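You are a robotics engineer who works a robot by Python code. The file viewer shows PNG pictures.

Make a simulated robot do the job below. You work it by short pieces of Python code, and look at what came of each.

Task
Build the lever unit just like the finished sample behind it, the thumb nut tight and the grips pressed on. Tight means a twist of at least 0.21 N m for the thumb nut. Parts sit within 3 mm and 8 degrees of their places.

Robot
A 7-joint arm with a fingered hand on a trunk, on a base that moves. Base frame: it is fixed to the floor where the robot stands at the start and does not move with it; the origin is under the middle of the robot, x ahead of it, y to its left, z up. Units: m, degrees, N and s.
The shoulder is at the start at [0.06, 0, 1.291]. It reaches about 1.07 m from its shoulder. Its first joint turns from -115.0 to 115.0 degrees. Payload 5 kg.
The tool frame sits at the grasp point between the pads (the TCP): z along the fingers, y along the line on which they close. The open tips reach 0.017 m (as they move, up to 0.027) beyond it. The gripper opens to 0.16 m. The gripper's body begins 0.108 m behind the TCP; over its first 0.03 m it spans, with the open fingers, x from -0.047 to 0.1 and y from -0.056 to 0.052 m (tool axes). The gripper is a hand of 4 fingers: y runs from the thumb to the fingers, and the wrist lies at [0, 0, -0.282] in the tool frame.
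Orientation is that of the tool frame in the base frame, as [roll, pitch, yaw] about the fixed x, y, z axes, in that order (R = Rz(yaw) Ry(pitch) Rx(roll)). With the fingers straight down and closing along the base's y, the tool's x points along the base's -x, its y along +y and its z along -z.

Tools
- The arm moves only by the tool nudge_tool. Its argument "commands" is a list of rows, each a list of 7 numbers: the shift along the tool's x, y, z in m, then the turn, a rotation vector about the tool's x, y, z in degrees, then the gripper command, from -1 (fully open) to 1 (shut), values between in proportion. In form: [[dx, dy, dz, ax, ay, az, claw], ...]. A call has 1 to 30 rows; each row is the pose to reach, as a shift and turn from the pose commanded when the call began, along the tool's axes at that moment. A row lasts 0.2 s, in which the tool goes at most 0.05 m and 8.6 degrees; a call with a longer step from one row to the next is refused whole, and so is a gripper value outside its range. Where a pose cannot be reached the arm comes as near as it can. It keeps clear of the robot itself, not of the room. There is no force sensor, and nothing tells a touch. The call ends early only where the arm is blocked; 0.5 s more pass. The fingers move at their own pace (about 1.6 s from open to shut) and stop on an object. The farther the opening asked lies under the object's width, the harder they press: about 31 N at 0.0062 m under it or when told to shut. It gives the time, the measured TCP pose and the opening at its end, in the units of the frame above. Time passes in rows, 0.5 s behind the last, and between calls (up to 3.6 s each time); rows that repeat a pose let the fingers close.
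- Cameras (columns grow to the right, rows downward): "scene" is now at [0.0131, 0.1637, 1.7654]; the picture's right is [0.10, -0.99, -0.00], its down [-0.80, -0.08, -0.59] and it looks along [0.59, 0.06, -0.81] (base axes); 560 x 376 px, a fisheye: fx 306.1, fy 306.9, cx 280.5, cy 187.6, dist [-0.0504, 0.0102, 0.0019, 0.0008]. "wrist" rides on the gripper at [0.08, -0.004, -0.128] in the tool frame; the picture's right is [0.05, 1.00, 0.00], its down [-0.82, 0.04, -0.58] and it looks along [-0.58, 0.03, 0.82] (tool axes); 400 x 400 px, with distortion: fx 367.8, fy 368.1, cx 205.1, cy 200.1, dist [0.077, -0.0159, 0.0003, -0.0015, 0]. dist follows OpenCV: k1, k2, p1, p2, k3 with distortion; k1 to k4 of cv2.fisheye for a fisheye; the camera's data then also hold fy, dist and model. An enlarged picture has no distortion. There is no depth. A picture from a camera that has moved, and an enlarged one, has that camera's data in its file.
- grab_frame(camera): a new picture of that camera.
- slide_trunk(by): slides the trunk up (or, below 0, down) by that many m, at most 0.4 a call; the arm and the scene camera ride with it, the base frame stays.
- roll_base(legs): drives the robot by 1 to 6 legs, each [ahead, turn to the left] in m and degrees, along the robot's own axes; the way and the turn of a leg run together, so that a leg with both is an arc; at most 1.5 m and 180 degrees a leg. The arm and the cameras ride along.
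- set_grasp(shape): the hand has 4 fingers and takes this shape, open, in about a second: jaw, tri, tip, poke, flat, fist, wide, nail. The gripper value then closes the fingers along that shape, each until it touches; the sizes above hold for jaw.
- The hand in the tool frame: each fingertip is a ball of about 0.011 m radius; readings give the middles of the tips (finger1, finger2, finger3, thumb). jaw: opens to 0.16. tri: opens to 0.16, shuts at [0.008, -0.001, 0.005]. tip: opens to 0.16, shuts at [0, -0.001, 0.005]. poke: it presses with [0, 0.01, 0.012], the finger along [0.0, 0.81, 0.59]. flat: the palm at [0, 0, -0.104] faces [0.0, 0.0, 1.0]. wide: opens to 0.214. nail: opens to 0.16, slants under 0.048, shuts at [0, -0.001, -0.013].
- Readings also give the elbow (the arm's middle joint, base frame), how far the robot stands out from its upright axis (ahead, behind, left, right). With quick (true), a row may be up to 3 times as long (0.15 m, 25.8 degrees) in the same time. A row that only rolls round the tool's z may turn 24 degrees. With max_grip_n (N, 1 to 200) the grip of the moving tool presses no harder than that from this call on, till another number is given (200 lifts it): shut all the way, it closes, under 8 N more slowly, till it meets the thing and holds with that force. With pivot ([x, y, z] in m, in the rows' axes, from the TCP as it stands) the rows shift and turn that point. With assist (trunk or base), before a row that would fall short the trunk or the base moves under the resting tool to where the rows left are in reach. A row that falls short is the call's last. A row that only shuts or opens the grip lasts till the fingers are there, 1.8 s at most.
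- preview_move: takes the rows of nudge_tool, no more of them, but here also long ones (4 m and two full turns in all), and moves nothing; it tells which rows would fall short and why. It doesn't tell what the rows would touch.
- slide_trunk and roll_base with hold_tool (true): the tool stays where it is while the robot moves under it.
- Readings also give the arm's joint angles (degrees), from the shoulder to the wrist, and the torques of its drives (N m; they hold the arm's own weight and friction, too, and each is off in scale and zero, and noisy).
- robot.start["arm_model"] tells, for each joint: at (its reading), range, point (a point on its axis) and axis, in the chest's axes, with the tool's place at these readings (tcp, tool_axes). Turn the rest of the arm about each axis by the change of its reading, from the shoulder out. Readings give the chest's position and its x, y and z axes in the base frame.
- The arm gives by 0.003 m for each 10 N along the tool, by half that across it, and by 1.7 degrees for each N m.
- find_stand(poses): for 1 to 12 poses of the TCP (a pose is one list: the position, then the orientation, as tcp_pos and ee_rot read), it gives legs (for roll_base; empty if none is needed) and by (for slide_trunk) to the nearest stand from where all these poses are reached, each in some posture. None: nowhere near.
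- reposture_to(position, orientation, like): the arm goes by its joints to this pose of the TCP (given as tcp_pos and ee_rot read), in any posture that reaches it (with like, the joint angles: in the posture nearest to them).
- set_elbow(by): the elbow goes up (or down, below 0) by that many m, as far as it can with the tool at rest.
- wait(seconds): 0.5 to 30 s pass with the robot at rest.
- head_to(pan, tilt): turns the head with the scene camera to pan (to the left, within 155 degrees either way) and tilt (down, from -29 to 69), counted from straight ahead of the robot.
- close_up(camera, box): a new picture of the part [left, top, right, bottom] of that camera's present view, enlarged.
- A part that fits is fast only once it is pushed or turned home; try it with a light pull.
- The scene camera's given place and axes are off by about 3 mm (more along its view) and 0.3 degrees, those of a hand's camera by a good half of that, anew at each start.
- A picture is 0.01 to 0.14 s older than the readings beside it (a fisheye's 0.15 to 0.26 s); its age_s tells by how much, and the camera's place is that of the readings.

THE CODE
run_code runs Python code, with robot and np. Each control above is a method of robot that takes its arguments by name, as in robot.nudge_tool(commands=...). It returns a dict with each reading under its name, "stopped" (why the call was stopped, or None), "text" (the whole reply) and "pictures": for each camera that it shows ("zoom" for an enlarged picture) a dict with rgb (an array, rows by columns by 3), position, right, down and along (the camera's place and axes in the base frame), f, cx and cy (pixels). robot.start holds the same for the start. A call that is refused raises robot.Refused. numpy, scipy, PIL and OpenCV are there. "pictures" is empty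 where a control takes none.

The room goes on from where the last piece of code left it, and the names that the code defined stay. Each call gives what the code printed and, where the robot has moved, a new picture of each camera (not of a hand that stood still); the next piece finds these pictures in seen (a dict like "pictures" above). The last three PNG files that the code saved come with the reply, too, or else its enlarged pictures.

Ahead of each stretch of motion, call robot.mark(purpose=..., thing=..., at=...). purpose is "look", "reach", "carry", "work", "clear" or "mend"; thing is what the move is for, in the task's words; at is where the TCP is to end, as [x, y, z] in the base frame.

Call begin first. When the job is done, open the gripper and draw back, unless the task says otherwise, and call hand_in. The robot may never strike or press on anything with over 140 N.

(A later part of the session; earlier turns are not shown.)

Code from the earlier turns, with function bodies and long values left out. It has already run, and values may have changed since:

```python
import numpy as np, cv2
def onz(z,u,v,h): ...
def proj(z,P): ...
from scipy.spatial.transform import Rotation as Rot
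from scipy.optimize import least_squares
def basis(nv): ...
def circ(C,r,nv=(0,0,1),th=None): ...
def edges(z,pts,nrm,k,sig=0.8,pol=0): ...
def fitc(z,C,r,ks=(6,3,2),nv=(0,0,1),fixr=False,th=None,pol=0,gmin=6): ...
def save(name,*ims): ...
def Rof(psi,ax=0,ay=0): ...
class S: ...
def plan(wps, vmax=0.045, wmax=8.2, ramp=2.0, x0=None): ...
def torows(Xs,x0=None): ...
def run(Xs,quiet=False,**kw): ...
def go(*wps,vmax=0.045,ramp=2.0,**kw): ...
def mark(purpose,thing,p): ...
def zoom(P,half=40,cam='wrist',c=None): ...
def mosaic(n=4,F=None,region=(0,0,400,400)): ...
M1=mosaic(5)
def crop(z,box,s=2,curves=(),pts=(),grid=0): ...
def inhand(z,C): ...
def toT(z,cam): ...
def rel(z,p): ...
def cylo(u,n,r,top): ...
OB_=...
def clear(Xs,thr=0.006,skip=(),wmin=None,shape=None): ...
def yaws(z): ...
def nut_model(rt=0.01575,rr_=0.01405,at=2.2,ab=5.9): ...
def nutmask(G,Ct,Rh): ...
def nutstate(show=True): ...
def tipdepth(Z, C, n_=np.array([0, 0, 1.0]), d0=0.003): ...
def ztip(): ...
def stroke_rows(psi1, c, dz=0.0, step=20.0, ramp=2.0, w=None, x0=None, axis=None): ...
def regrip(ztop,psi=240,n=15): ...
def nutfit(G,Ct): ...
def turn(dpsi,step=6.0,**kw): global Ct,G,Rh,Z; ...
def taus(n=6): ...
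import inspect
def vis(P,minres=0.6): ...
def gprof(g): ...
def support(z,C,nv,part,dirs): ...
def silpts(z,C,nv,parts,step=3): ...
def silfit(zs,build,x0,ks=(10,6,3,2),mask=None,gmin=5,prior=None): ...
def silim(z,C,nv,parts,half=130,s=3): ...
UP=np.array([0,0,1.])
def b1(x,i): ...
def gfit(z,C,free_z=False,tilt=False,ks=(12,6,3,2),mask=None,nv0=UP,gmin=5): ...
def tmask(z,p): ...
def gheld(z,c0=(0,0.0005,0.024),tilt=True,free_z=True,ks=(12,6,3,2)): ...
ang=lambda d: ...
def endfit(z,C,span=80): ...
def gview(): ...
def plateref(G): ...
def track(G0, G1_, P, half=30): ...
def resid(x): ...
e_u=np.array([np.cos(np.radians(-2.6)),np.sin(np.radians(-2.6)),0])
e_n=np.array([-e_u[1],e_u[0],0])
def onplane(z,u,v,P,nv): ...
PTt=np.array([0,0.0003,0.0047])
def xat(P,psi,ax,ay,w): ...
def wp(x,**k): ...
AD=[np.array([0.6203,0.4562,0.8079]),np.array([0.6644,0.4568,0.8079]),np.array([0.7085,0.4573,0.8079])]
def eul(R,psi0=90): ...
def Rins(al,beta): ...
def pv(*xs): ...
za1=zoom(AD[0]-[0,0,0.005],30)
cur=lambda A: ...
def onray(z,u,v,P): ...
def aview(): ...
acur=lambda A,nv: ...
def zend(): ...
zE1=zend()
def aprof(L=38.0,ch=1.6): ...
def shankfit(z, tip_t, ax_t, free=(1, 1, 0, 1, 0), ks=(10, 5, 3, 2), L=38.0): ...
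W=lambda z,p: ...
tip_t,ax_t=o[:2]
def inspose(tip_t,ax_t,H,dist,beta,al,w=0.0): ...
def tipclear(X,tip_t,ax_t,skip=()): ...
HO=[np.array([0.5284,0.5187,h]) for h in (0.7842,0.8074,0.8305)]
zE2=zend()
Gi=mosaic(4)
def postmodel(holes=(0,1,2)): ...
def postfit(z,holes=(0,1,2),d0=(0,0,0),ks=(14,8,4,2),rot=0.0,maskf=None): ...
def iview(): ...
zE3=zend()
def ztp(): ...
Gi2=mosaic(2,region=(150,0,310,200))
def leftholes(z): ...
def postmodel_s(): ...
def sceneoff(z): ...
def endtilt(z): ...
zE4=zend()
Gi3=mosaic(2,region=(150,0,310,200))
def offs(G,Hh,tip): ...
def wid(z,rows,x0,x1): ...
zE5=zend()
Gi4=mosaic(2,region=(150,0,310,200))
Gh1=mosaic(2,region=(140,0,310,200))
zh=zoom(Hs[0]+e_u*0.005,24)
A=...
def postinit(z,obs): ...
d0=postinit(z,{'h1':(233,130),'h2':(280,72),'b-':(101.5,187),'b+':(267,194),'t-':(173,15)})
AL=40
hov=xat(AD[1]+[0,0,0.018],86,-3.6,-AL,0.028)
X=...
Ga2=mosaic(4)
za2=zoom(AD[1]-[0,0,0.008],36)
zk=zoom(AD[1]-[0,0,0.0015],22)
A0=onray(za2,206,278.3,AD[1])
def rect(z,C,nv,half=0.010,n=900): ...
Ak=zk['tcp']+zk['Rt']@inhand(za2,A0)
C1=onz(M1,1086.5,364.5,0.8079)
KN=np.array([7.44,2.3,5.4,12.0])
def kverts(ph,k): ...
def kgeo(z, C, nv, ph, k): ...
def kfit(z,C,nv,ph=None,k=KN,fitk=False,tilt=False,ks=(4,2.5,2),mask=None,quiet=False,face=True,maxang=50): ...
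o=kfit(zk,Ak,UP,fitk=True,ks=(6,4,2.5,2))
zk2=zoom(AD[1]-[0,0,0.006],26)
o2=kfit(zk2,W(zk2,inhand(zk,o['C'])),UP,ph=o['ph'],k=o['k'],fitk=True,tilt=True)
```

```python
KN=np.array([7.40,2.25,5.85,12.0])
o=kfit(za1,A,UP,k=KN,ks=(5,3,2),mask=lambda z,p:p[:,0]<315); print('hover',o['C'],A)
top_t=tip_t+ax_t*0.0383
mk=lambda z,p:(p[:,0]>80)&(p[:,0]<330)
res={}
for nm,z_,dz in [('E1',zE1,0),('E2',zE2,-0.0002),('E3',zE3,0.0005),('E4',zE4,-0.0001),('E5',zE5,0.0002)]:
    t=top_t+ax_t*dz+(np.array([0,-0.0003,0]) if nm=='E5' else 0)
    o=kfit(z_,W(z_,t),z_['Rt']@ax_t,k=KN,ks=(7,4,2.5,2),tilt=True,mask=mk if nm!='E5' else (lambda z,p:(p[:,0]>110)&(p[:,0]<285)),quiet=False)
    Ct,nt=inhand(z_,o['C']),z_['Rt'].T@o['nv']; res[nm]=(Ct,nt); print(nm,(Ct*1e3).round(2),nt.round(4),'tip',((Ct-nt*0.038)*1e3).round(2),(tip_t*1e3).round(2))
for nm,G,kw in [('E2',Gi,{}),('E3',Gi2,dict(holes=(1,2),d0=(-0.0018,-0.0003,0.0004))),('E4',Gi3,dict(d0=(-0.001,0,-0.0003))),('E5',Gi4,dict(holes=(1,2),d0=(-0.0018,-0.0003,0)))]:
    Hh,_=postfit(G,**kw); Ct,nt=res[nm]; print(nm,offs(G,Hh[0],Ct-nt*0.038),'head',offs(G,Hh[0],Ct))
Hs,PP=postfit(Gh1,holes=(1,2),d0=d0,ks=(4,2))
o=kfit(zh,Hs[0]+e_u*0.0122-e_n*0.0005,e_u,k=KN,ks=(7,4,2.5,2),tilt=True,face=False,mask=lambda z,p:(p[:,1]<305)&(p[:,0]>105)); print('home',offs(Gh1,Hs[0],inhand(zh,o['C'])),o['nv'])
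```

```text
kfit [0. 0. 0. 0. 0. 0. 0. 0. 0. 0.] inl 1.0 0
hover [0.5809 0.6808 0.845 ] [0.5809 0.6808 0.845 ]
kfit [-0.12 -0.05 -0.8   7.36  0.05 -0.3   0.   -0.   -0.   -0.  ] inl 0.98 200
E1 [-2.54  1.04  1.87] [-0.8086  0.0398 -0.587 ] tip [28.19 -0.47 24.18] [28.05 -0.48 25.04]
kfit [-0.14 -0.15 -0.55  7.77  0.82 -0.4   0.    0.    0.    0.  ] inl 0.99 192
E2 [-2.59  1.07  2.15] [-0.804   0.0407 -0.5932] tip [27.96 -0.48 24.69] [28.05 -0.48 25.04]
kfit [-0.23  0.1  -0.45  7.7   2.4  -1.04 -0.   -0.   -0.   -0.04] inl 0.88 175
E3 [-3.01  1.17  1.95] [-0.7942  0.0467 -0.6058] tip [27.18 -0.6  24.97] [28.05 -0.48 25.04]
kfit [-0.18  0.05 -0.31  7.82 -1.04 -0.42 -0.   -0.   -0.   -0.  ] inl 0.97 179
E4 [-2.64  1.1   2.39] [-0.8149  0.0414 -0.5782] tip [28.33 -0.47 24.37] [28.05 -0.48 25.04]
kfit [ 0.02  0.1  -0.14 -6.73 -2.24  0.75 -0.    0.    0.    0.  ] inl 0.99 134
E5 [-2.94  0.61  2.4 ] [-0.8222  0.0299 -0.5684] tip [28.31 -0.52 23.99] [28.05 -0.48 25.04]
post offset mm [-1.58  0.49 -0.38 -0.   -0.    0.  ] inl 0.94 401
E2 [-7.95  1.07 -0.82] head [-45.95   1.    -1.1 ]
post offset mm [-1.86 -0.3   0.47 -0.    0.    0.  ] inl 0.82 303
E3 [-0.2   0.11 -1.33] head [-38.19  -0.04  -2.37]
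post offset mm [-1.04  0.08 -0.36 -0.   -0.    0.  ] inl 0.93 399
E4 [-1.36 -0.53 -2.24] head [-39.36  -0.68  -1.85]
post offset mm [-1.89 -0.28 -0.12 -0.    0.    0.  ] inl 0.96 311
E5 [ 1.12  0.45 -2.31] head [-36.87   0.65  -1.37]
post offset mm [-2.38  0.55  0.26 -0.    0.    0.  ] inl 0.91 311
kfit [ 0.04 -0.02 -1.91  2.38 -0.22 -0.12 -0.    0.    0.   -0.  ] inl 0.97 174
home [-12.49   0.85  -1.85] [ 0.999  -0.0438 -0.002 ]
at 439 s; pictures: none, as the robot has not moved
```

```python
dv=o2['C']-zk2['position']; dv/=np.linalg.norm(dv)
Ar=rel(zk2,o2['C']+dv*0.0005); print(Ar)
pk=xat(Ar-[0,0,0.0030],86,-3.6,-AL,0.026)
go(wp(pk,v=0.012))
s_t=Rof(*pk[3:6]).T@UP
def zend2(): return toT(robot.close_up(camera='wrist',box=[180,146,226,196])['pictures']['zoom'],'wrist')
z=zend2(); o=kfit(z,W(z,PTt+s_t*0.003),UP,k=KN,ks=(10,6,4,2.5,2))
e=o['C']-W(z,PTt+s_t*0.003); print((e*1e3).round(2))
save('a.png',crop(z,(0,0,400,400),2.2,curves=[o['pts']],grid=20))
```

```text
[0.6636 0.4561 0.8079]
t 440.5 stop None cmd [  0.6606   0.4557   0.8084  86.      -3.6    -40.       0.026 ] 
  cam-cmd mm [-0.6 -1.1 -1.9] read-cmd [ 1.3 -1.  -0.7] deg [ 0.28 -0.05 -0.18] w 0.025 tips [-0.0003, 0.0239, 0.0059] [0.0004, -0.0261, 0.0045] 
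  q [-21.1, 55.8, -49.5, 126.3, -9.2, -3.6, -0.1] tau [0.05, -31.3, -7.16, -2.31, 0.06, -0.24, 0.19]
kfit [-0.7  -0.3  -0.99  5.59  0.   -0.    0.    0.   -0.    0.49] inl 0.84 128
[-0.86  0.69  0.58]
at 441 s; pictures: scene, wrist, a.png
```

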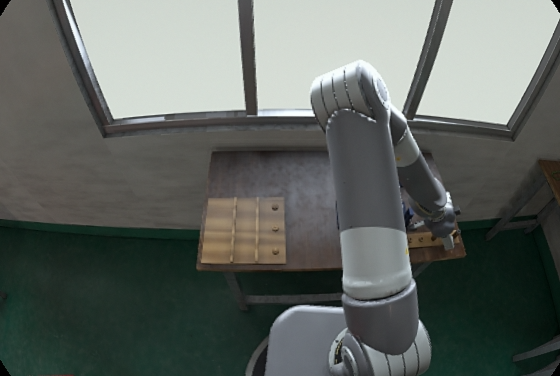

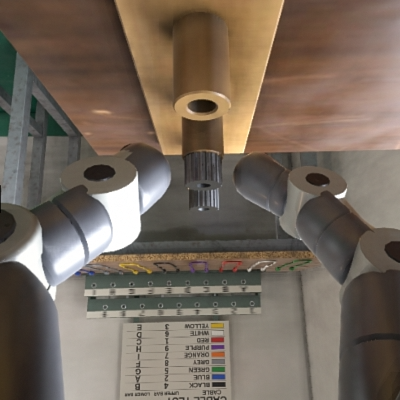

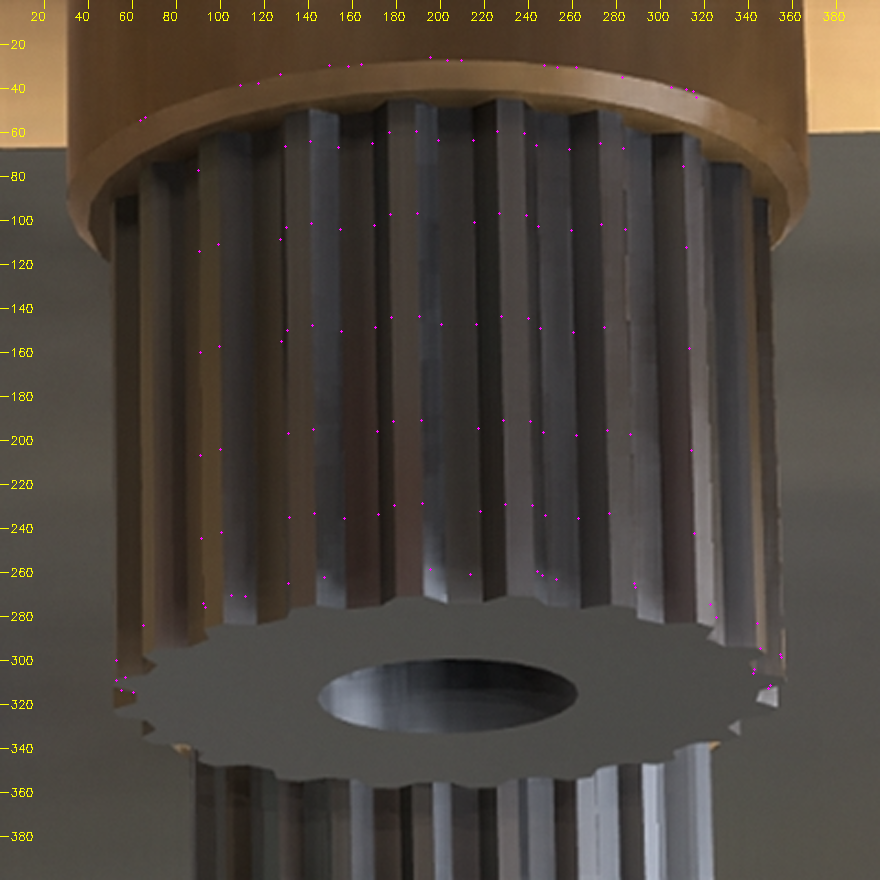

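```python
src=inspect.getsource(kfit).replace("    def model(x):\n","    fr=np.array([1,1,1,1,tilt,tilt]+[fitk]*4,float)\n    def model(x):\n        x=x*fr\n").replace("y*pw]","y*1e-3]")
exec(src)
C0=onray(z,203.5,316,W(z,PTt+s_t*0.004))
o=kfit(z,C0,UP,k=KN,ks=(4,2.5,2)); e=o['C']-W(z,PTt+s_t*0.003); print((e*1e3).round(2))
save('a.png',crop(z,(0,0,400,400),2.2,curves=[o['pts']],grid=20))
```

```text
kfit [ 0.02 -0.01 -0.65  5.89  0.    0.    0.    0.    0.    0.  ] inl 0.95 270
[-0.64  0.77  1.16]
at 441 s; pictures: a.png
```

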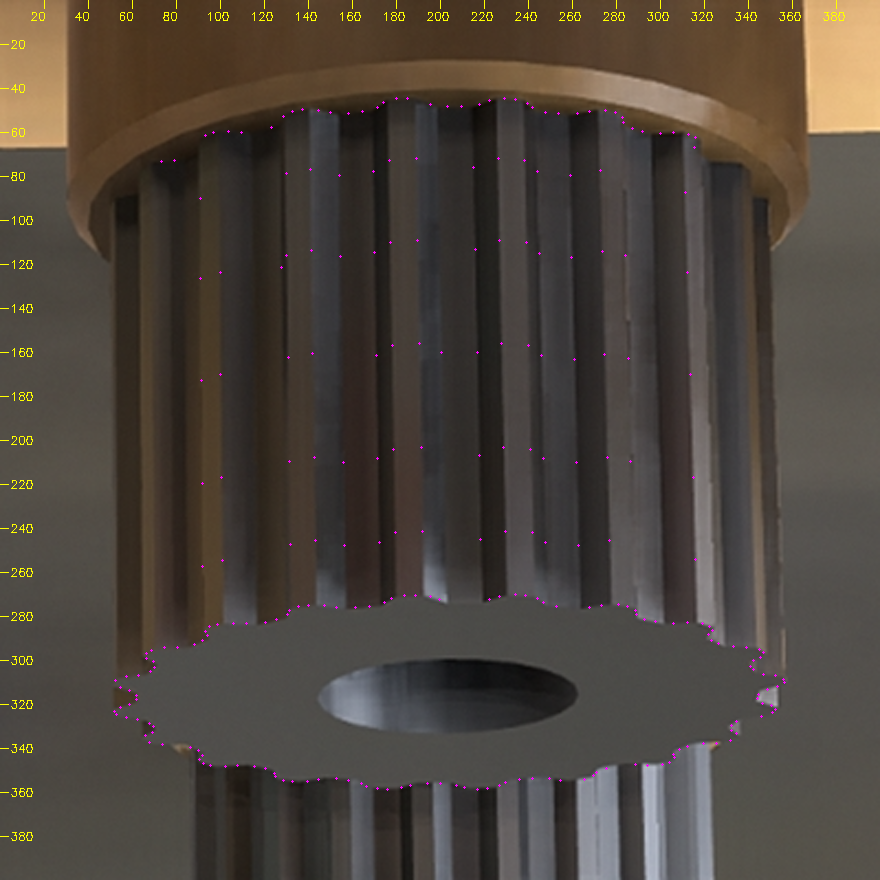

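```python
x=S.x.copy(); x[:3]+=[0,0.0004,0.0012]; x[6]=0.021; x2=x.copy(); x2[6]=0
r=run([x,x2],max_grip_n=16); print(r['fingertips']); S.sq=1
z=zend2()
if 0.0105<r['width']<0.0155:
    mark('carry','adjuster',HO[1]+e_u*0.015)
    go(dict(d=[0,0,0.038],v=0.012))
zE=zend2(); za=aview()
save('a.png',crop(z,(0,0,400,400),1.6,grid=20),crop(zE,(0,0,400,400),1.6,grid=20),crop(za,(0,0,400,400),1.6,grid=20))
```

```text
t 441.6 stop None cmd [  0.6606   0.4561   0.8096  86.      -3.6    -40.       0.    ] 
  cam-cmd mm [-0.6  0.2 -0.5] read-cmd [ 0.4 -0.7 -1.2] deg [ 0.16  0.01 -0.11] w 0.0105 tips [-0.0003, 0.0163, 0.0071] [0.0004, -0.0191, 0.0045] 
  q [-21.1, 55.6, -49.6, 126.2, -9.3, -3.2, -0.3] tau [0.77, -30.04, -6.73, -2.79, 0.15, -0.12, 0.19]
[[0.0297, 0.1217, -0.012], [-0.0003, 0.0163, 0.0071], [-0.0299, 0.1211, -0.012], [0.0004, -0.0191, 0.0045]]
at 442 s; pictures: scene, wrist, a.png
```

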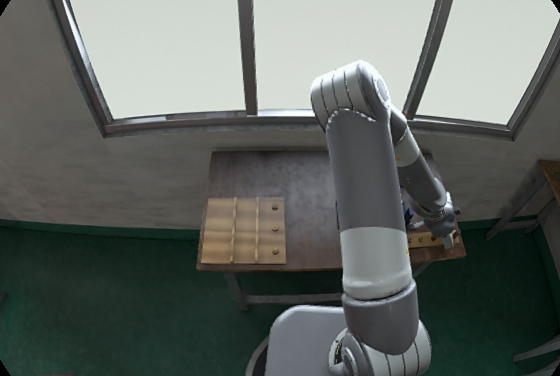

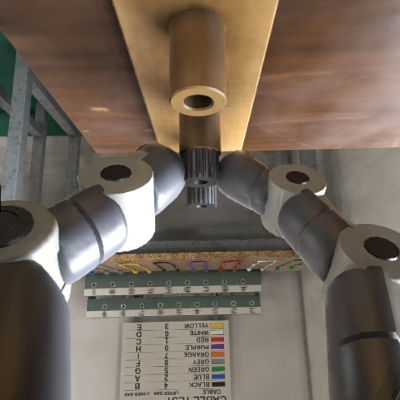

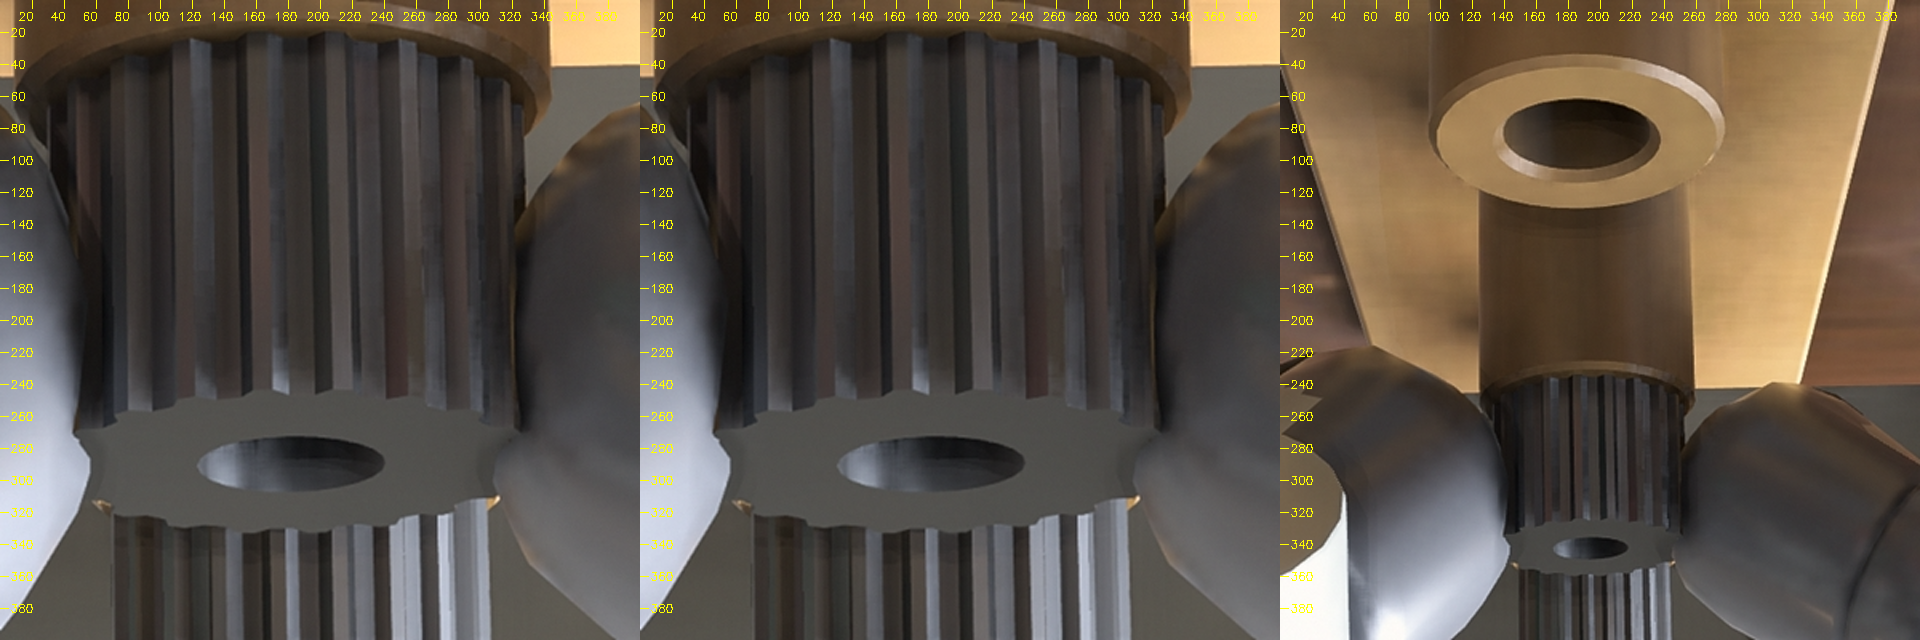

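```python
mark('carry','adjuster',HO[1]+e_u*0.015)
r=go(dict(d=[0,0,0.038],v=0.012)); print(r['fingertips'])
zE=zend2(); za=aview()
save('a.png',crop(zE,(0,0,400,400),2.2,grid=20),crop(za,(0,0,400,400),2.2,grid=20))
```

```text
t 443.2 stop None cmd [  0.6606   0.4561   0.8476  86.      -3.6    -40.       0.    ] 
  cam-cmd mm [-0.5 -0.5 -0.1] read-cmd [-0.4 -1.2 -0.7] deg [ 0.14 -0.07 -0.14] w 0.0105 tips [0.0005, 0.0152, 0.0066] [0.0, -0.018, 0.004] 
  q [-22.8, 49.8, -52.4, 127.5, -12.3, 0.6, -3.3] tau [-0.38, -28.92, -7.03, -3.71, 0.02, -0.15, 0.17]
[[0.0303, 0.0976, 0.0042], [0.0005, 0.0152, 0.0066], [-0.0299, 0.0971, 0.004], [0.0, -0.018, 0.004]]
at 443 s; pictures: scene, wrist, a.png
```

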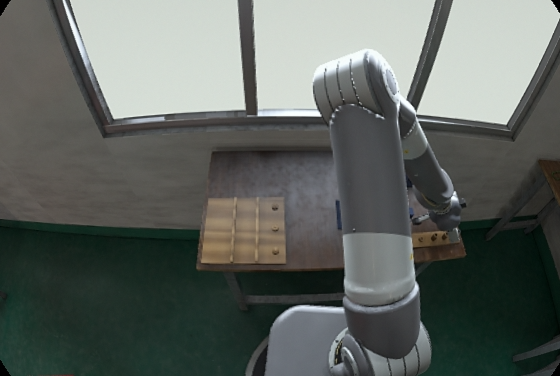

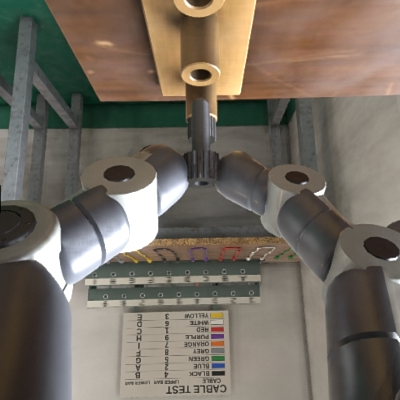

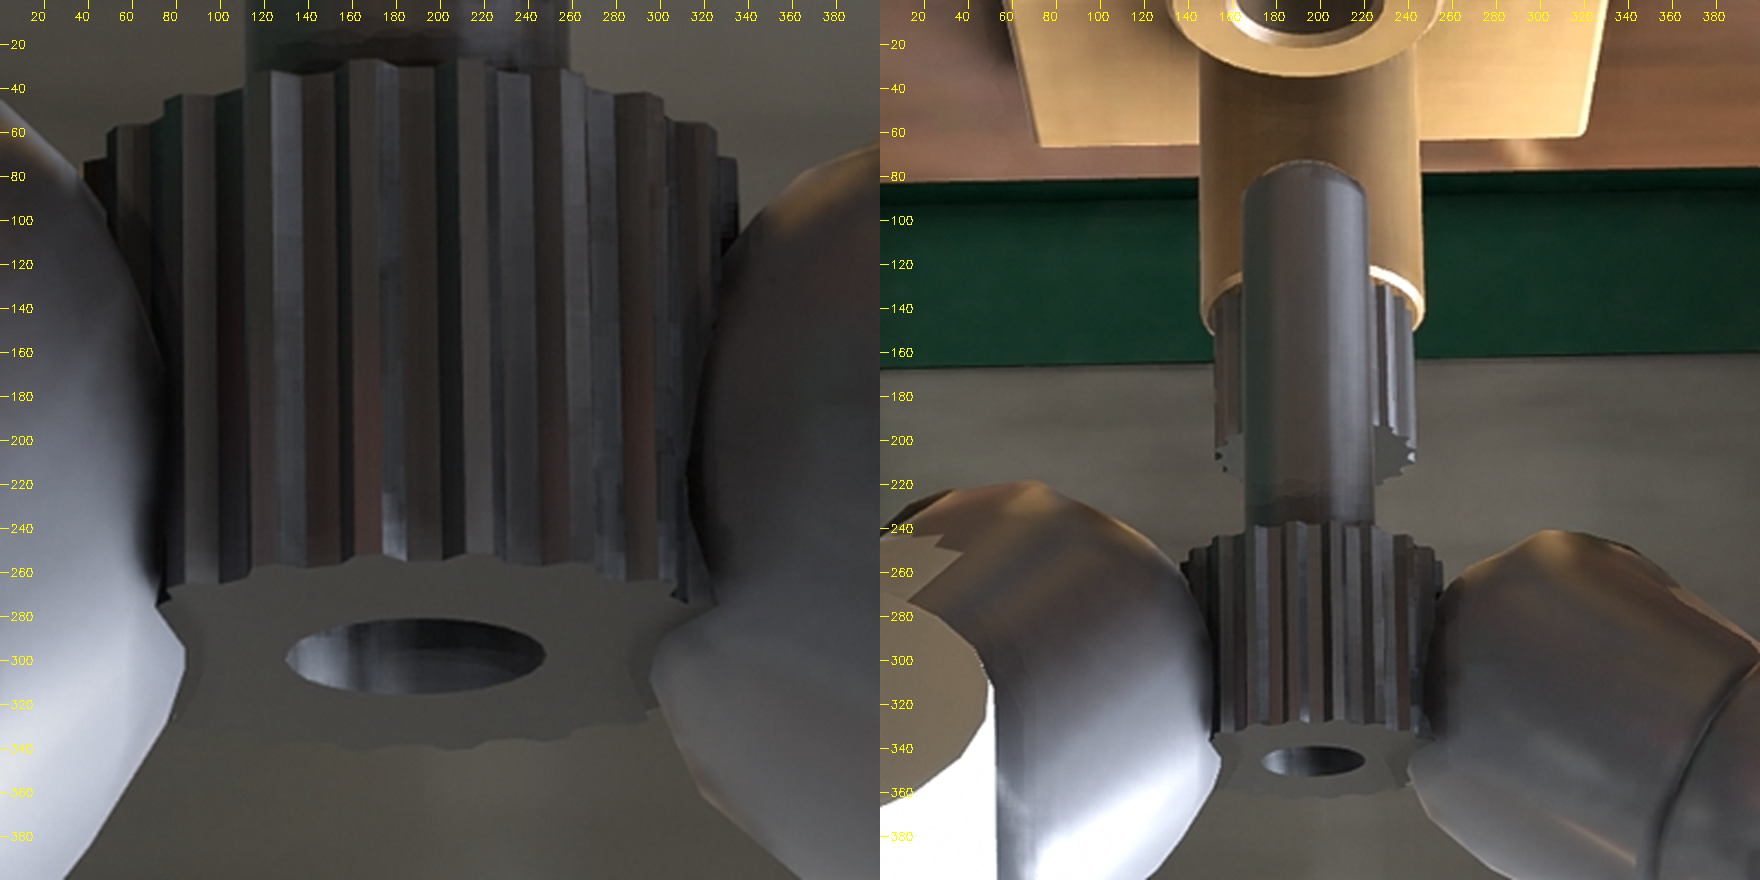

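```python
mk=lambda z,p:(p[:,0]>90)&(p[:,0]<292)
def aheld(z,uv,s0,ph=None):
    C0=onray(z,*uv,W(z,PTt+s0*0.0035)); o=kfit(z,C0,z['Rt']@s0,ph=ph,k=KN,ks=(4,2.5,2),tilt=True,mask=mk)
    Ct,nt=inhand(z,o['C']),z['Rt'].T@o['nv']; print('top',(Ct*1e3).round(2),'axis',nt.round(4),'vs',s0.round(4),'tip',((Ct-nt*0.038)*1e3).round(2)); return Ct,nt,o
Ct,nt,o=aheld(zE,(189,298),s_t)
print(shankfit(za,Ct-nt*0.038,nt))
tip_t,ax_t=Ct-nt*0.038,nt
OB_['a2']=cylo(*AD[1][:2],0.009,0.796)
HC=[np.array([0.5275,0.5187,h]) for h in (0.7856,0.8087,0.8318)]   # holes as the wrist camera's size scale sees them
pre=inspose(tip_t,ax_t,HC[1],0.005,0,AL); print(pre)
X=plan([dict(u=0.645,n=0.475,z=0.868,psi=86.5,ay=-15,r=0.02),dict(u=0.585,n=0.513,z=0.838,psi=pre[3],ax=pre[4],ay=pre[5]-4,r=0.02),wp(pre,v=0.015)])
clear(X,0.015,wmin=0.012); tipclear(X,tip_t,ax_t); print(len(X))
print(robot.preview_move(commands=torows(X))['text'])
save('a.png',crop(zE,(0,0,400,400),2.2,curves=[o['pts']]))
```

```text
kfit [ 0.01 -0.01 -0.38  7.43 -0.19 -0.15  0.    0.    0.    0.  ] inl 0.97 164
top [-1.61  0.47  1.98] axis [-0.6441  0.0497 -0.7633] vs [-0.6428  0.0481 -0.7645] tip [22.87 -1.41 30.99]
(array([ 0.0231, -0.0011,  0.0312]), array([-0.6445,  0.037 , -0.7637]), array([ 0.36, -0.28, -0.  , -1.27, -0.  ]), 0.85, 82)
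[ 0.5709  0.5161  0.8112 87.3069 -3.6001 49.8989  0.    ]
clear: {} rows 14
part: {'a2': (np.float64(0.0148), 0.0), 'post': (np.float64(0.0038), 13.0), 'adj0': (np.float64(0.0127), 13.0)}
14
every row is in reach
fingertips at the last pose, as now bent (base frame): [[0.827, -0.061, 0.834], [0.769, -0.12, 0.807], [0.849, -0.093, 0.788], [0.742, -0.139, 0.807]]
at 443 s; pictures: scene, wrist, a.png
```

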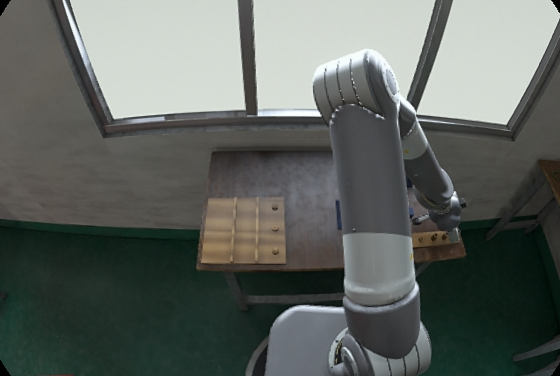

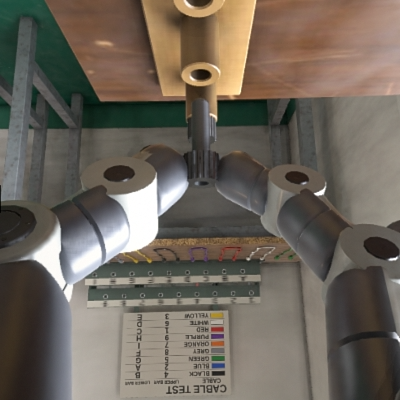

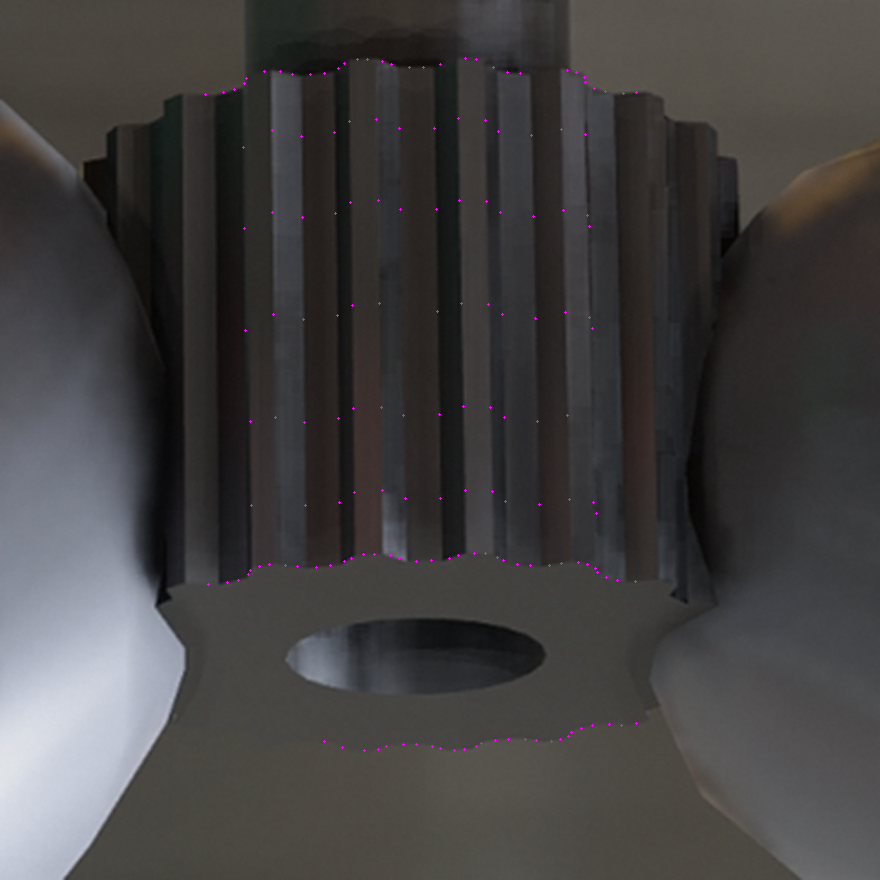

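```python
run(X); r0=S.r
zE=zend2(); Ct,nt,o=aheld(zE,(189,297),ax_t,ph=o['ph'])
Gj=mosaic(2,region=(140,0,300,200))
save('a.png',crop(Gj,(0,0,2000,2000),1.4,curves=[postmodel()[0][::2]],grid=50),crop(zE,(0,0,400,400),2,curves=[o['pts']]))
```

```text
t 446.6 stop None cmd [ 0.5709  0.5161  0.8112 87.3069 -3.6001 49.8989  0.    ] 
  cam-cmd mm [ 1.9 -0.8 -0.4] read-cmd [-0.2 -0.9 -0.5] deg [ 0.03 -0.18  0.27] w 0.0104 tips [0.0005, 0.0152, 0.0066] [0.0, -0.018, 0.004] 
  q [50.1, 62.7, 6.6, 77.1, -1.1, 95.8, -91.2] tau [-0.81, -47.6, 1.36, -6.96, 0.7, 1.38, 0.02]
kfit [ 0.08  0.14  1.49  6.28 -0.49 -0.66  0.    0.    0.    0.  ] inl 0.9 62
top [-2.45  0.43  3.67] axis [-0.6475  0.0564 -0.76  ] vs [-0.6441  0.0497 -0.7633] tip [22.15 -1.71 32.55]
mosaic 714 755 1376 1.2 s
at 447 s; pictures: scene, wrist, a.png
```

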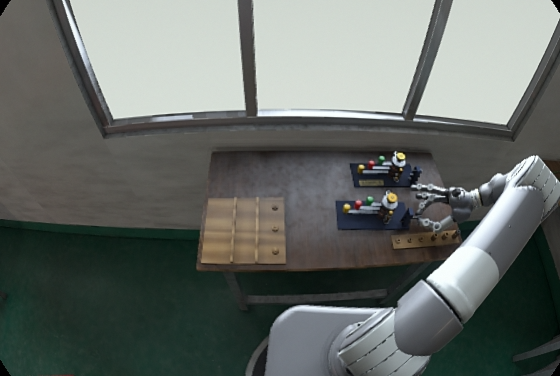

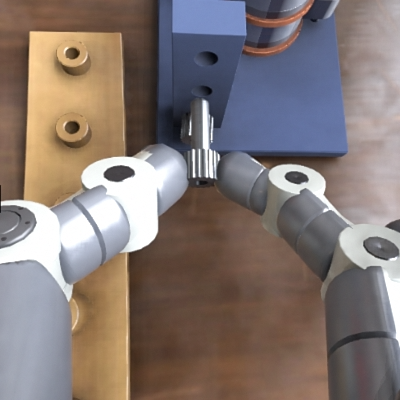

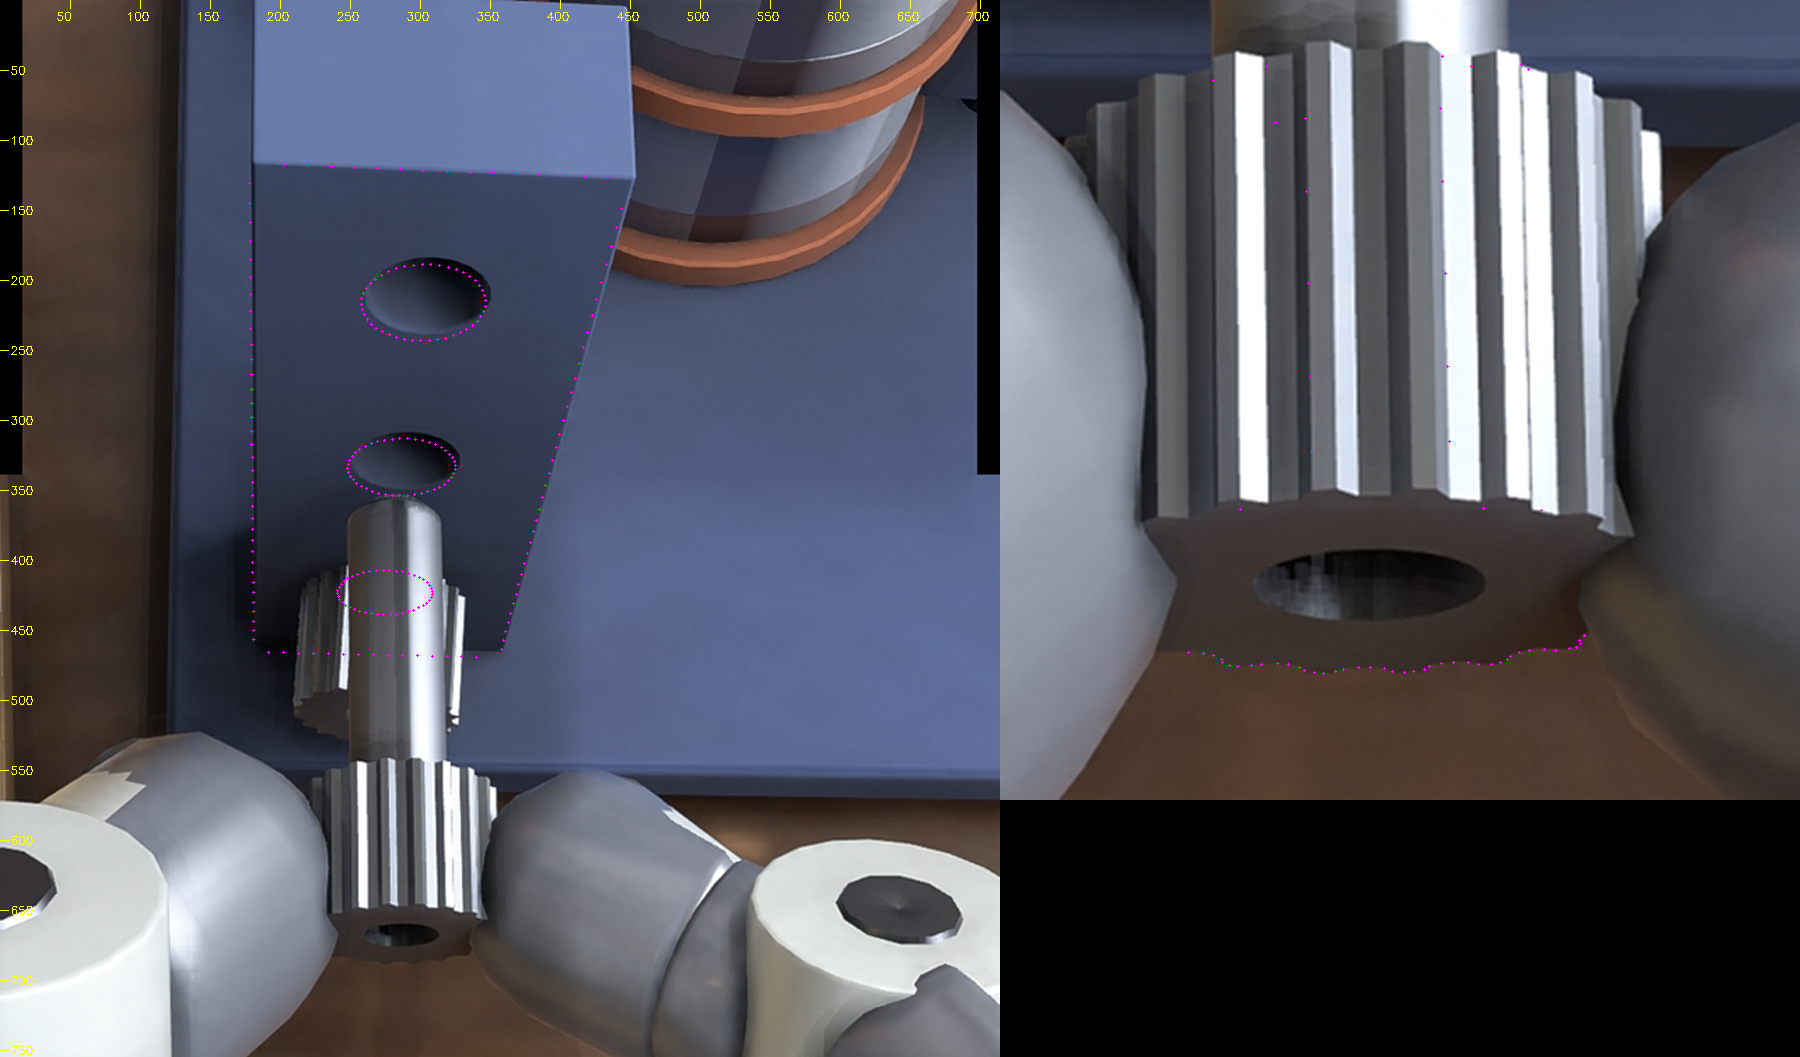

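```python
Ct,nt,o=aheld(zE,(184.5,292),ax_t,ph=7.5)
PD=np.array([12.9,4.65,13.9,23.2,75.0,12.9])   # half width front, hole r, first hole, pitch, top, half width back
def pm(D,holes):
    c=HO[0]*[1,1,0]+[0,0,0.770]; D=D*1e-3; P=[];T=[]
    for i in holes:
        a=circ(c+[0,0,D[2]+i*D[3]],D[1],e_u); P.append(a); T.append(np.roll(a,-1,0)-np.roll(a,1,0))
    cs=[c-e_n*D[0],c+e_n*D[5],c+e_n*D[5]+[0,0,D[4]],c-e_n*D[0]+[0,0,D[4]]]
    for i in range(4):
        a,b=cs[i],cs[(i+1)%4]; n=30 if i%2==0 else 70; P.append(np.linspace(a,b,n+4)[2:-2]); T.append(np.tile(b-a,(n,1)))
    P=np.vstack(P); T=np.vstack(T); return P,T/np.linalg.norm(T,axis=1)[:,None]
def trp(x,P): return (P-HO[1])@Rot.from_rotvec(np.radians(x[3:6])).as_matrix().T+HO[1]+x[:3]*1e-3
def pjoint(sets,D0,freeD=True,ks=(5,3,2),rot=0.15):
    x=np.concatenate([np.r_[np.array(s[2])*1e3,0,0,0] for s in sets]+[np.zeros(6)]); fD=np.array([1,1,1,0,1,1.])*freeD
    for k in ks:
        dat=[]
        for i,(z,holes,_) in enumerate(sets):
            P,T=pm(D0+x[-6:]*fD,holes); y=x[6*i:6*i+6]; p=proj(z,trp(y,P)); t=proj(z,trp(y,P+T*1e-4))-p; N=np.c_[t[:,1],-t[:,0]]; N/=np.linalg.norm(N,axis=1)[:,None]
            E,g=edges(z,p,N,k); dat.append((E,N,g>3))
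        def f(x):
            r=[]
            for i,(z,holes,_) in enumerate(sets):
                E,N,m=dat[i]; y=x[6*i:6*i+6]; r+=[((proj(z,trp(y,pm(D0+x[-6:]*fD,holes)[0][m]))-E[m])*N[m]).sum(1),y[3:]/rot*0.5]
            return np.concatenate(r+[x[-6:]*1e-3])
        s=least_squares(f,x,loss='cauchy',f_scale=0.6); x=s.x
    D=D0+x[-6:]*fD; print('D',D.round(2),'inl',np.mean(np.abs(s.fun)<0.8).round(2))
    out=[]
    for i in range(len(sets)):
        y=x[6*i:6*i+6]; print('  ',y.round(2)); out.append(trp(y,np.array([HO[0]*[1,1,0]+[0,0,0.770+(D[2]+j*D[3])*1e-3] for j in range(3)])))
    return D,out
sets=[(Gi,(0,1,2),(-0.0016,0.0005,-0.0004)),(Gi3,(0,1,2),(-0.001,0,-0.0003)),(Gi4,(1,2),(-0.0019,-0.0003,0)),(Gh1,(1,2),(-0.0024,0.00055,0.0003)),(Gj,(1,2),(-0.0005,0.0003,0))]
for pitch in (23.2,23.0):
    D0=PD*pitch/23.2; D,out=pjoint(sets,D0)
    oh=kfit(zh,out[3][0]+e_u*0.0123-e_n*0.0007+[0,0,0.0015 if pitch>23.1 else 0.0003],e_u,ph=2.4,k=KN,ks=(6,4,2.5,2),tilt=True,face=False,mask=lambda z,p:(p[:,1]<305)&(p[:,0]>105))
    print(pitch,'home',offs(Gh1,out[3][0],inhand(zh,oh['C'])),'entry',offs(Gi4,out[2][0],res['E5'][0]-res['E5'][1]*0.038),'NOW',offs(Gj,out[4][1],Ct-nt*0.038))
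print(Gj['Rt']@nt)
```

```text
kfit [ 0.02 -0.01 -0.14  7.73  0.76 -0.11  0.    0.    0.    0.  ] inl 1.0 190
top [-1.49  0.22  2.36] axis [-0.6383  0.0505 -0.7681] vs [-0.6441  0.0497 -0.7633] tip [22.76 -1.7  31.55]
D [12.85  4.67 13.89 23.2  74.17 12.86] inl 0.95
   [-1.33  0.36  0.22 -0.04  0.06  0.31]
   [-0.85 -0.03  0.17 -0.04  0.05  0.19]
   [-1.64 -0.43  0.58 -0.04  0.08  0.27]
   [-2.25  0.42  0.83 -0.08  0.1   0.09]
   [0.73 0.07 2.28 0.05 0.71 0.07]
kfit [ 0.02 -0.12  0.2   2.39 -0.22 -0.12  0.    0.    0.    0.  ] inl 0.97 174
23.2 home [-12.39   0.68  -1.28] entry [ 1.33  0.29 -1.61] NOW [-3.97  0.83  1.41]
D [12.74  4.63 13.77 23.   73.53 12.75] inl 0.95
   [-0.87  0.12  1.67 -0.04  0.06  0.31]
   [-0.45 -0.26  1.63 -0.04  0.05  0.18]
   [-1.27 -0.67  2.04 -0.04  0.08  0.26]
   [-1.96  0.18  2.28 -0.08  0.1   0.09]
   [ 1.49 -0.07  3.87  0.06  0.71  0.07]
kfit [-0.18  0.16  0.41  2.46 -0.22 -0.12  0.    0.    0.    0.  ] inl 0.97 174
23.0 home [-12.09   0.46   0.05] entry [ 1.72  0.07 -0.27] NOW [-3.21  0.73  2.68]
[ 0.9991 -0.0425  0.0092]
at 447 s; pictures: none, as the robot has not moved
```

```python
DP=D.copy()
Gj2=mosaic(3,region=(160,15,260,150))
def pfit(z,holes,d0,D=None,rot=0.15,maskf=None,ks=(6,3,2)):
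    D=DP if D is None else D; P,T=pm(D,holes); x=np.r_[np.array(d0)*1e3,0,0,0]
    for k in ks:
        p=proj(z,trp(x,P)); t=proj(z,trp(x,P+T*1e-4))-p; N=np.c_[t[:,1],-t[:,0]]; N/=np.linalg.norm(N,axis=1)[:,None]
        E,g=edges(z,p,N,k); m=g>2.5
        if maskf is not None: m&=maskf(z,p,trp(x,P))
        def f(y):
            r=((proj(z,trp(y,P[m]))-E[m])*N[m]).sum(1); return np.r_[np.sign(r)*0.7*np.sqrt(np.log1p((r/0.7)**2))/3,y[3:]/rot]
        s=least_squares(f,x); x=s.x
    r=((proj(z,trp(x,P[m]))-E[m])*N[m]).sum(1); print('pfit',x.round(2),'med',np.median(np.abs(r)).round(2),m.sum())
    return trp(x,np.array([HO[0]*[1,1,0]+[0,0,0.770+(D[2]+j*D[3])*1e-3] for j in range(3)])),trp(x,P[m]),r
mb=lambda z,p,P:P[:,2]>0.778
for G in (Gj,Gj2):
  for rot in (0.01,0.2,5):
    Hh,PP,r=pfit(G,(1,2),(0.001,0,0.003),rot=rot,maskf=mb,ks=(10,6,3,2)); print(rot,offs(G,Hh[1],Ct-nt*0.038))
Hh,PP,r=pfit(Gj2,(1,2),(0.001,0,0.003),rot=0.2,maskf=mb,ks=(10,6,3,2))
save('a.png',crop(Gj2,(0,0,3000,3000),1.3,curves=[PP[::2]]))
```

```text
mosaic 883 1028 2636 3.1 s
pfit [ 0.28  0.23  1.78  0.    0.   -0.  ] med 0.18 306
0.01 [-4.42  0.97  0.59]
pfit [ 0.36  0.21  1.93  0.04  0.07 -0.  ] med 0.15 264
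0.2 [-4.34  0.96  0.74]
pfit [ 1.46 -0.07  3.83  0.05  0.71  0.11] med 0.25 322
5 [-3.24  0.73  2.64]
pfit [ 1.36 -0.06  3.39  0.    0.   -0.  ] med 0.28 207
0.01 [-3.33  0.73  2.2 ]
pfit [0.46 0.22 2.09 0.06 0.17 0.  ] med 0.23 317
0.2 [-4.25  0.97  0.9 ]
pfit [ 1.61 -0.07  4.08  0.04  0.83  0.11] med 0.32 298
5 [-3.09  0.74  2.89]
pfit [0.46 0.22 2.09 0.06 0.17 0.  ] med 0.23 317
at 447 s; pictures: a.png
```

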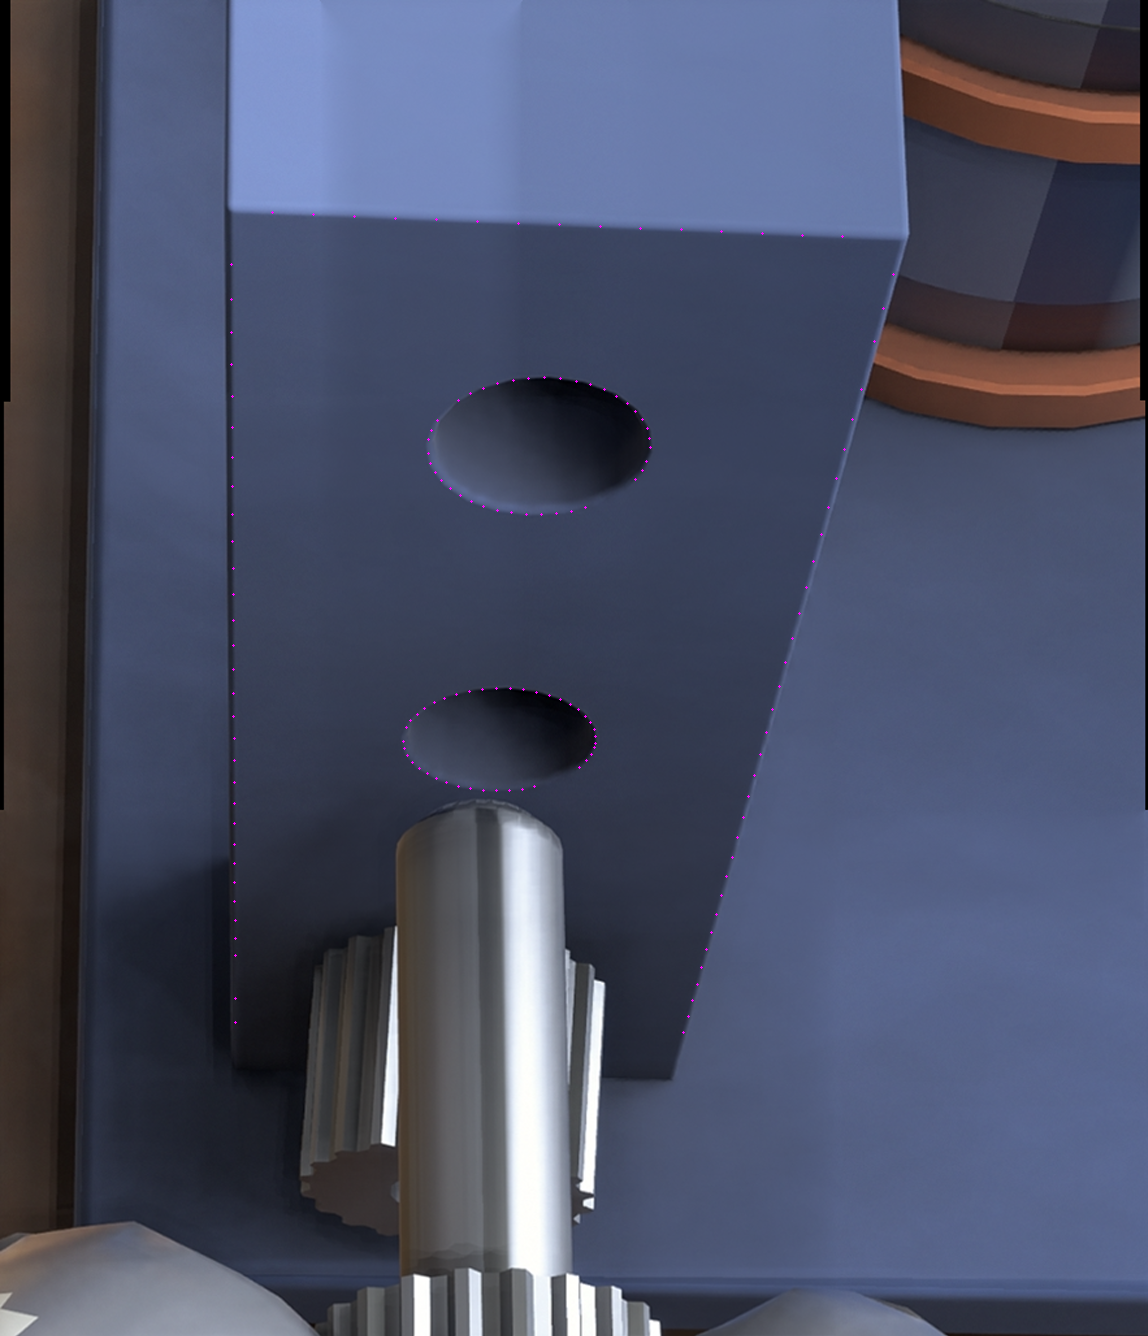

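```python
def holefit(z,C,r=0.00463):
    # free centre in 3D with fixed radius
    th=np.linspace(0,2*np.pi,120,endpoint=False); C=np.array(C,float)
    for k in (5,3,2):
        p=proj(z,circ(C,r,e_u,th)); t=proj(z,circ(C,r,e_u,th+.01))-p; N=np.c_[t[:,1],-t[:,0]]; N/=np.linalg.norm(N,axis=1)[:,None]
        E,g=edges(z,p,N,k); m=g>2.5
        s=least_squares(lambda x:((proj(z,circ(C+x*1e-3,r,e_u,th[m]))-E[m])*N[m]).sum(1),[0,0,0],loss='cauchy',f_scale=0.6); C=C+s.x*1e-3
    return C
tipN=Ct-nt*0.038
for G in (Gj,Gj2):
    h1,h2=holefit(G,Hh[1]),holefit(G,Hh[2]); print('radius',offs(G,h1,tipN),offs(G,h2-[0,0,0.023],tipN))
    d1,d2=h1-G['position'],h2-G['position']; A_=np.array([[d1@e_u,-d2@e_u],[d1[2],-d2[2]]]); s=np.linalg.solve(A_,[0,-0.023]); print('pitch',offs(G,G['position']+d1*s[0],tipN))
# the same measures in the first adjuster's views, against the known result
for G,tp,Hx in ((Gi4,res['E5'][0]-res['E5'][1]*0.038,out[2]),(Gh1,inhand(zh,oh['C']),out[3])):
    h1,h2=holefit(G,Hx[1]),holefit(G,Hx[2]); print('cal radius',offs(G,h1-[0,0,0.023],tp),offs(G,h2-[0,0,0.046],tp))
    d1,d2=h1-G['position'],h2-G['position']; A_=np.array([[d1@e_u,-d2@e_u],[d1[2],-d2[2]]]); s=np.linalg.solve(A_,[0,-0.023]); print('cal pitch',offs(G,G['position']+d1*s[0]-[0,0,0.023],tp))
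z0=zoom(Hh[0]+e_u*0.006,22)
def mk0(z,p):
    a=proj(z,W(z,tipN)); b=proj(z,W(z,tipN+nt*0.02)); xx=a[0]+(p[:,1]-a[1])*(b[0]-a[0])/(b[1]-a[1]); return np.abs(p[:,0]-xx)>0.0043*z['f']/0.165
for dz in (0,0.0015):
    o0=kfit(z0,W(z0,inhand(Gj2,Hh[0]+e_u*0.0122-e_n*0.0005+[0,0,dz])),e_u,ph=None,k=KN,ks=(8,5,3,2),mask=mk0,maxang=75)
    print('seated',offs(z0,o0['C']+[0,0,0.0232]-e_u*0.0121,tipN))
save('a.png',crop(z0,(0,0,400,400),2.3,curves=[o0['pts']],grid=20))
```

```text
radius [-4.63  0.98  0.3 ] [-4.33  0.95  0.7 ]
pitch [-4.71  0.99  0.17]
radius [-4.34  0.96  0.76] [-4.07  0.93  1.06]
pitch [-4.68  1.01  0.2 ]
cal radius [ 1.78  0.06 -0.2 ] [ 1.85  0.08 -0.13]
cal pitch [ 1.58  0.17 -0.79]
cal radius [-12.08   0.49  -0.08] [-12.01   0.53   0.04]
cal pitch [-12.25   0.62  -0.73]
kfit [ 0.02  0.02 -0.24  7.16  0.    0.    0.    0.    0.    0.  ] inl 0.83 36
seated [-4.14  0.46  1.33]
kfit [ 0.18  0.1  -1.78  6.88  0.    0.    0.    0.    0.    0.  ] inl 0.84 28
seated [-3.58  0.21  4.25]
at 447 s; pictures: a.png
```

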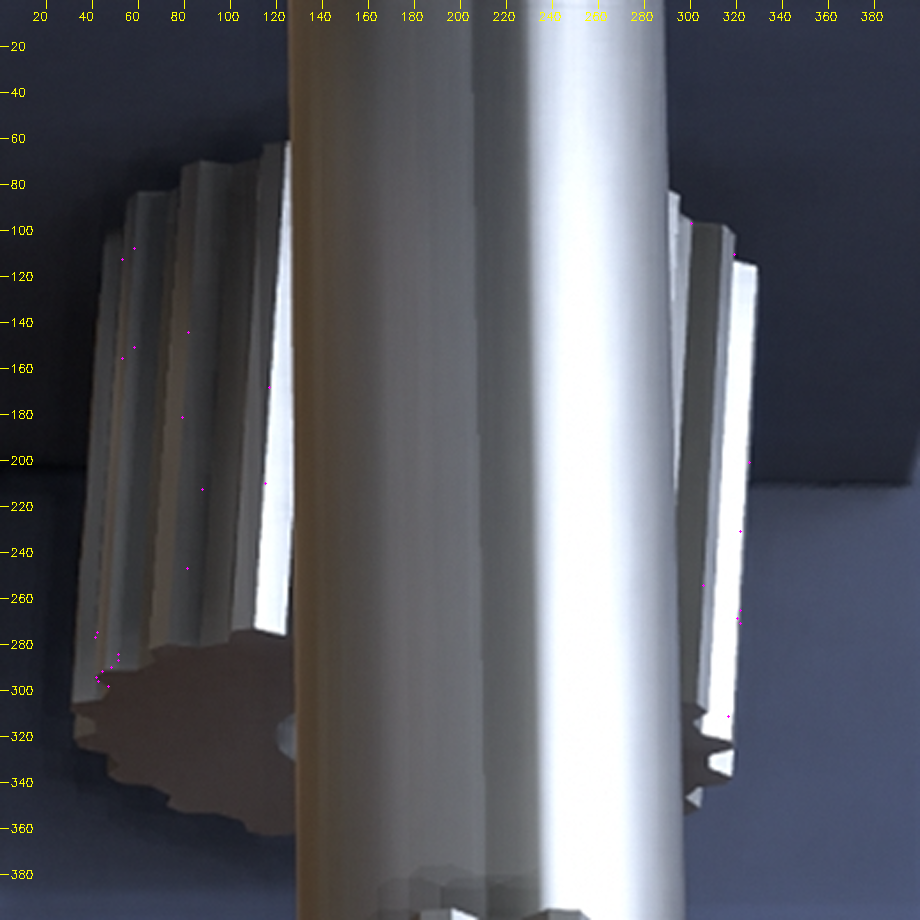

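```python
C0=onray(z0,175.5,322.5,W(z0,inhand(Gj2,Hh[0]+e_u*0.0122)))
mk0=lambda z,p:(p[:,0]<122)|(p[:,0]>300)
for ph in (None,):
    o0=kfit(z0,C0,e_u,ph=ph,k=KN,ks=(4,3,2),mask=mk0,maxang=75)
    print('seated',offs(z0,o0['C']+[0,0,0.0231]-e_u*0.0121,tipN))
save('a.png',crop(z0,(0,0,400,400),2.3,curves=[o0['pts']],grid=20))
```

```text
kfit [ 0.01 -0.03  0.75 -0.44  0.    0.    0.    0.    0.    0.  ] inl 0.65 59
seated [-3.36 -0.23 -0.27]
at 447 s; pictures: a.png
```

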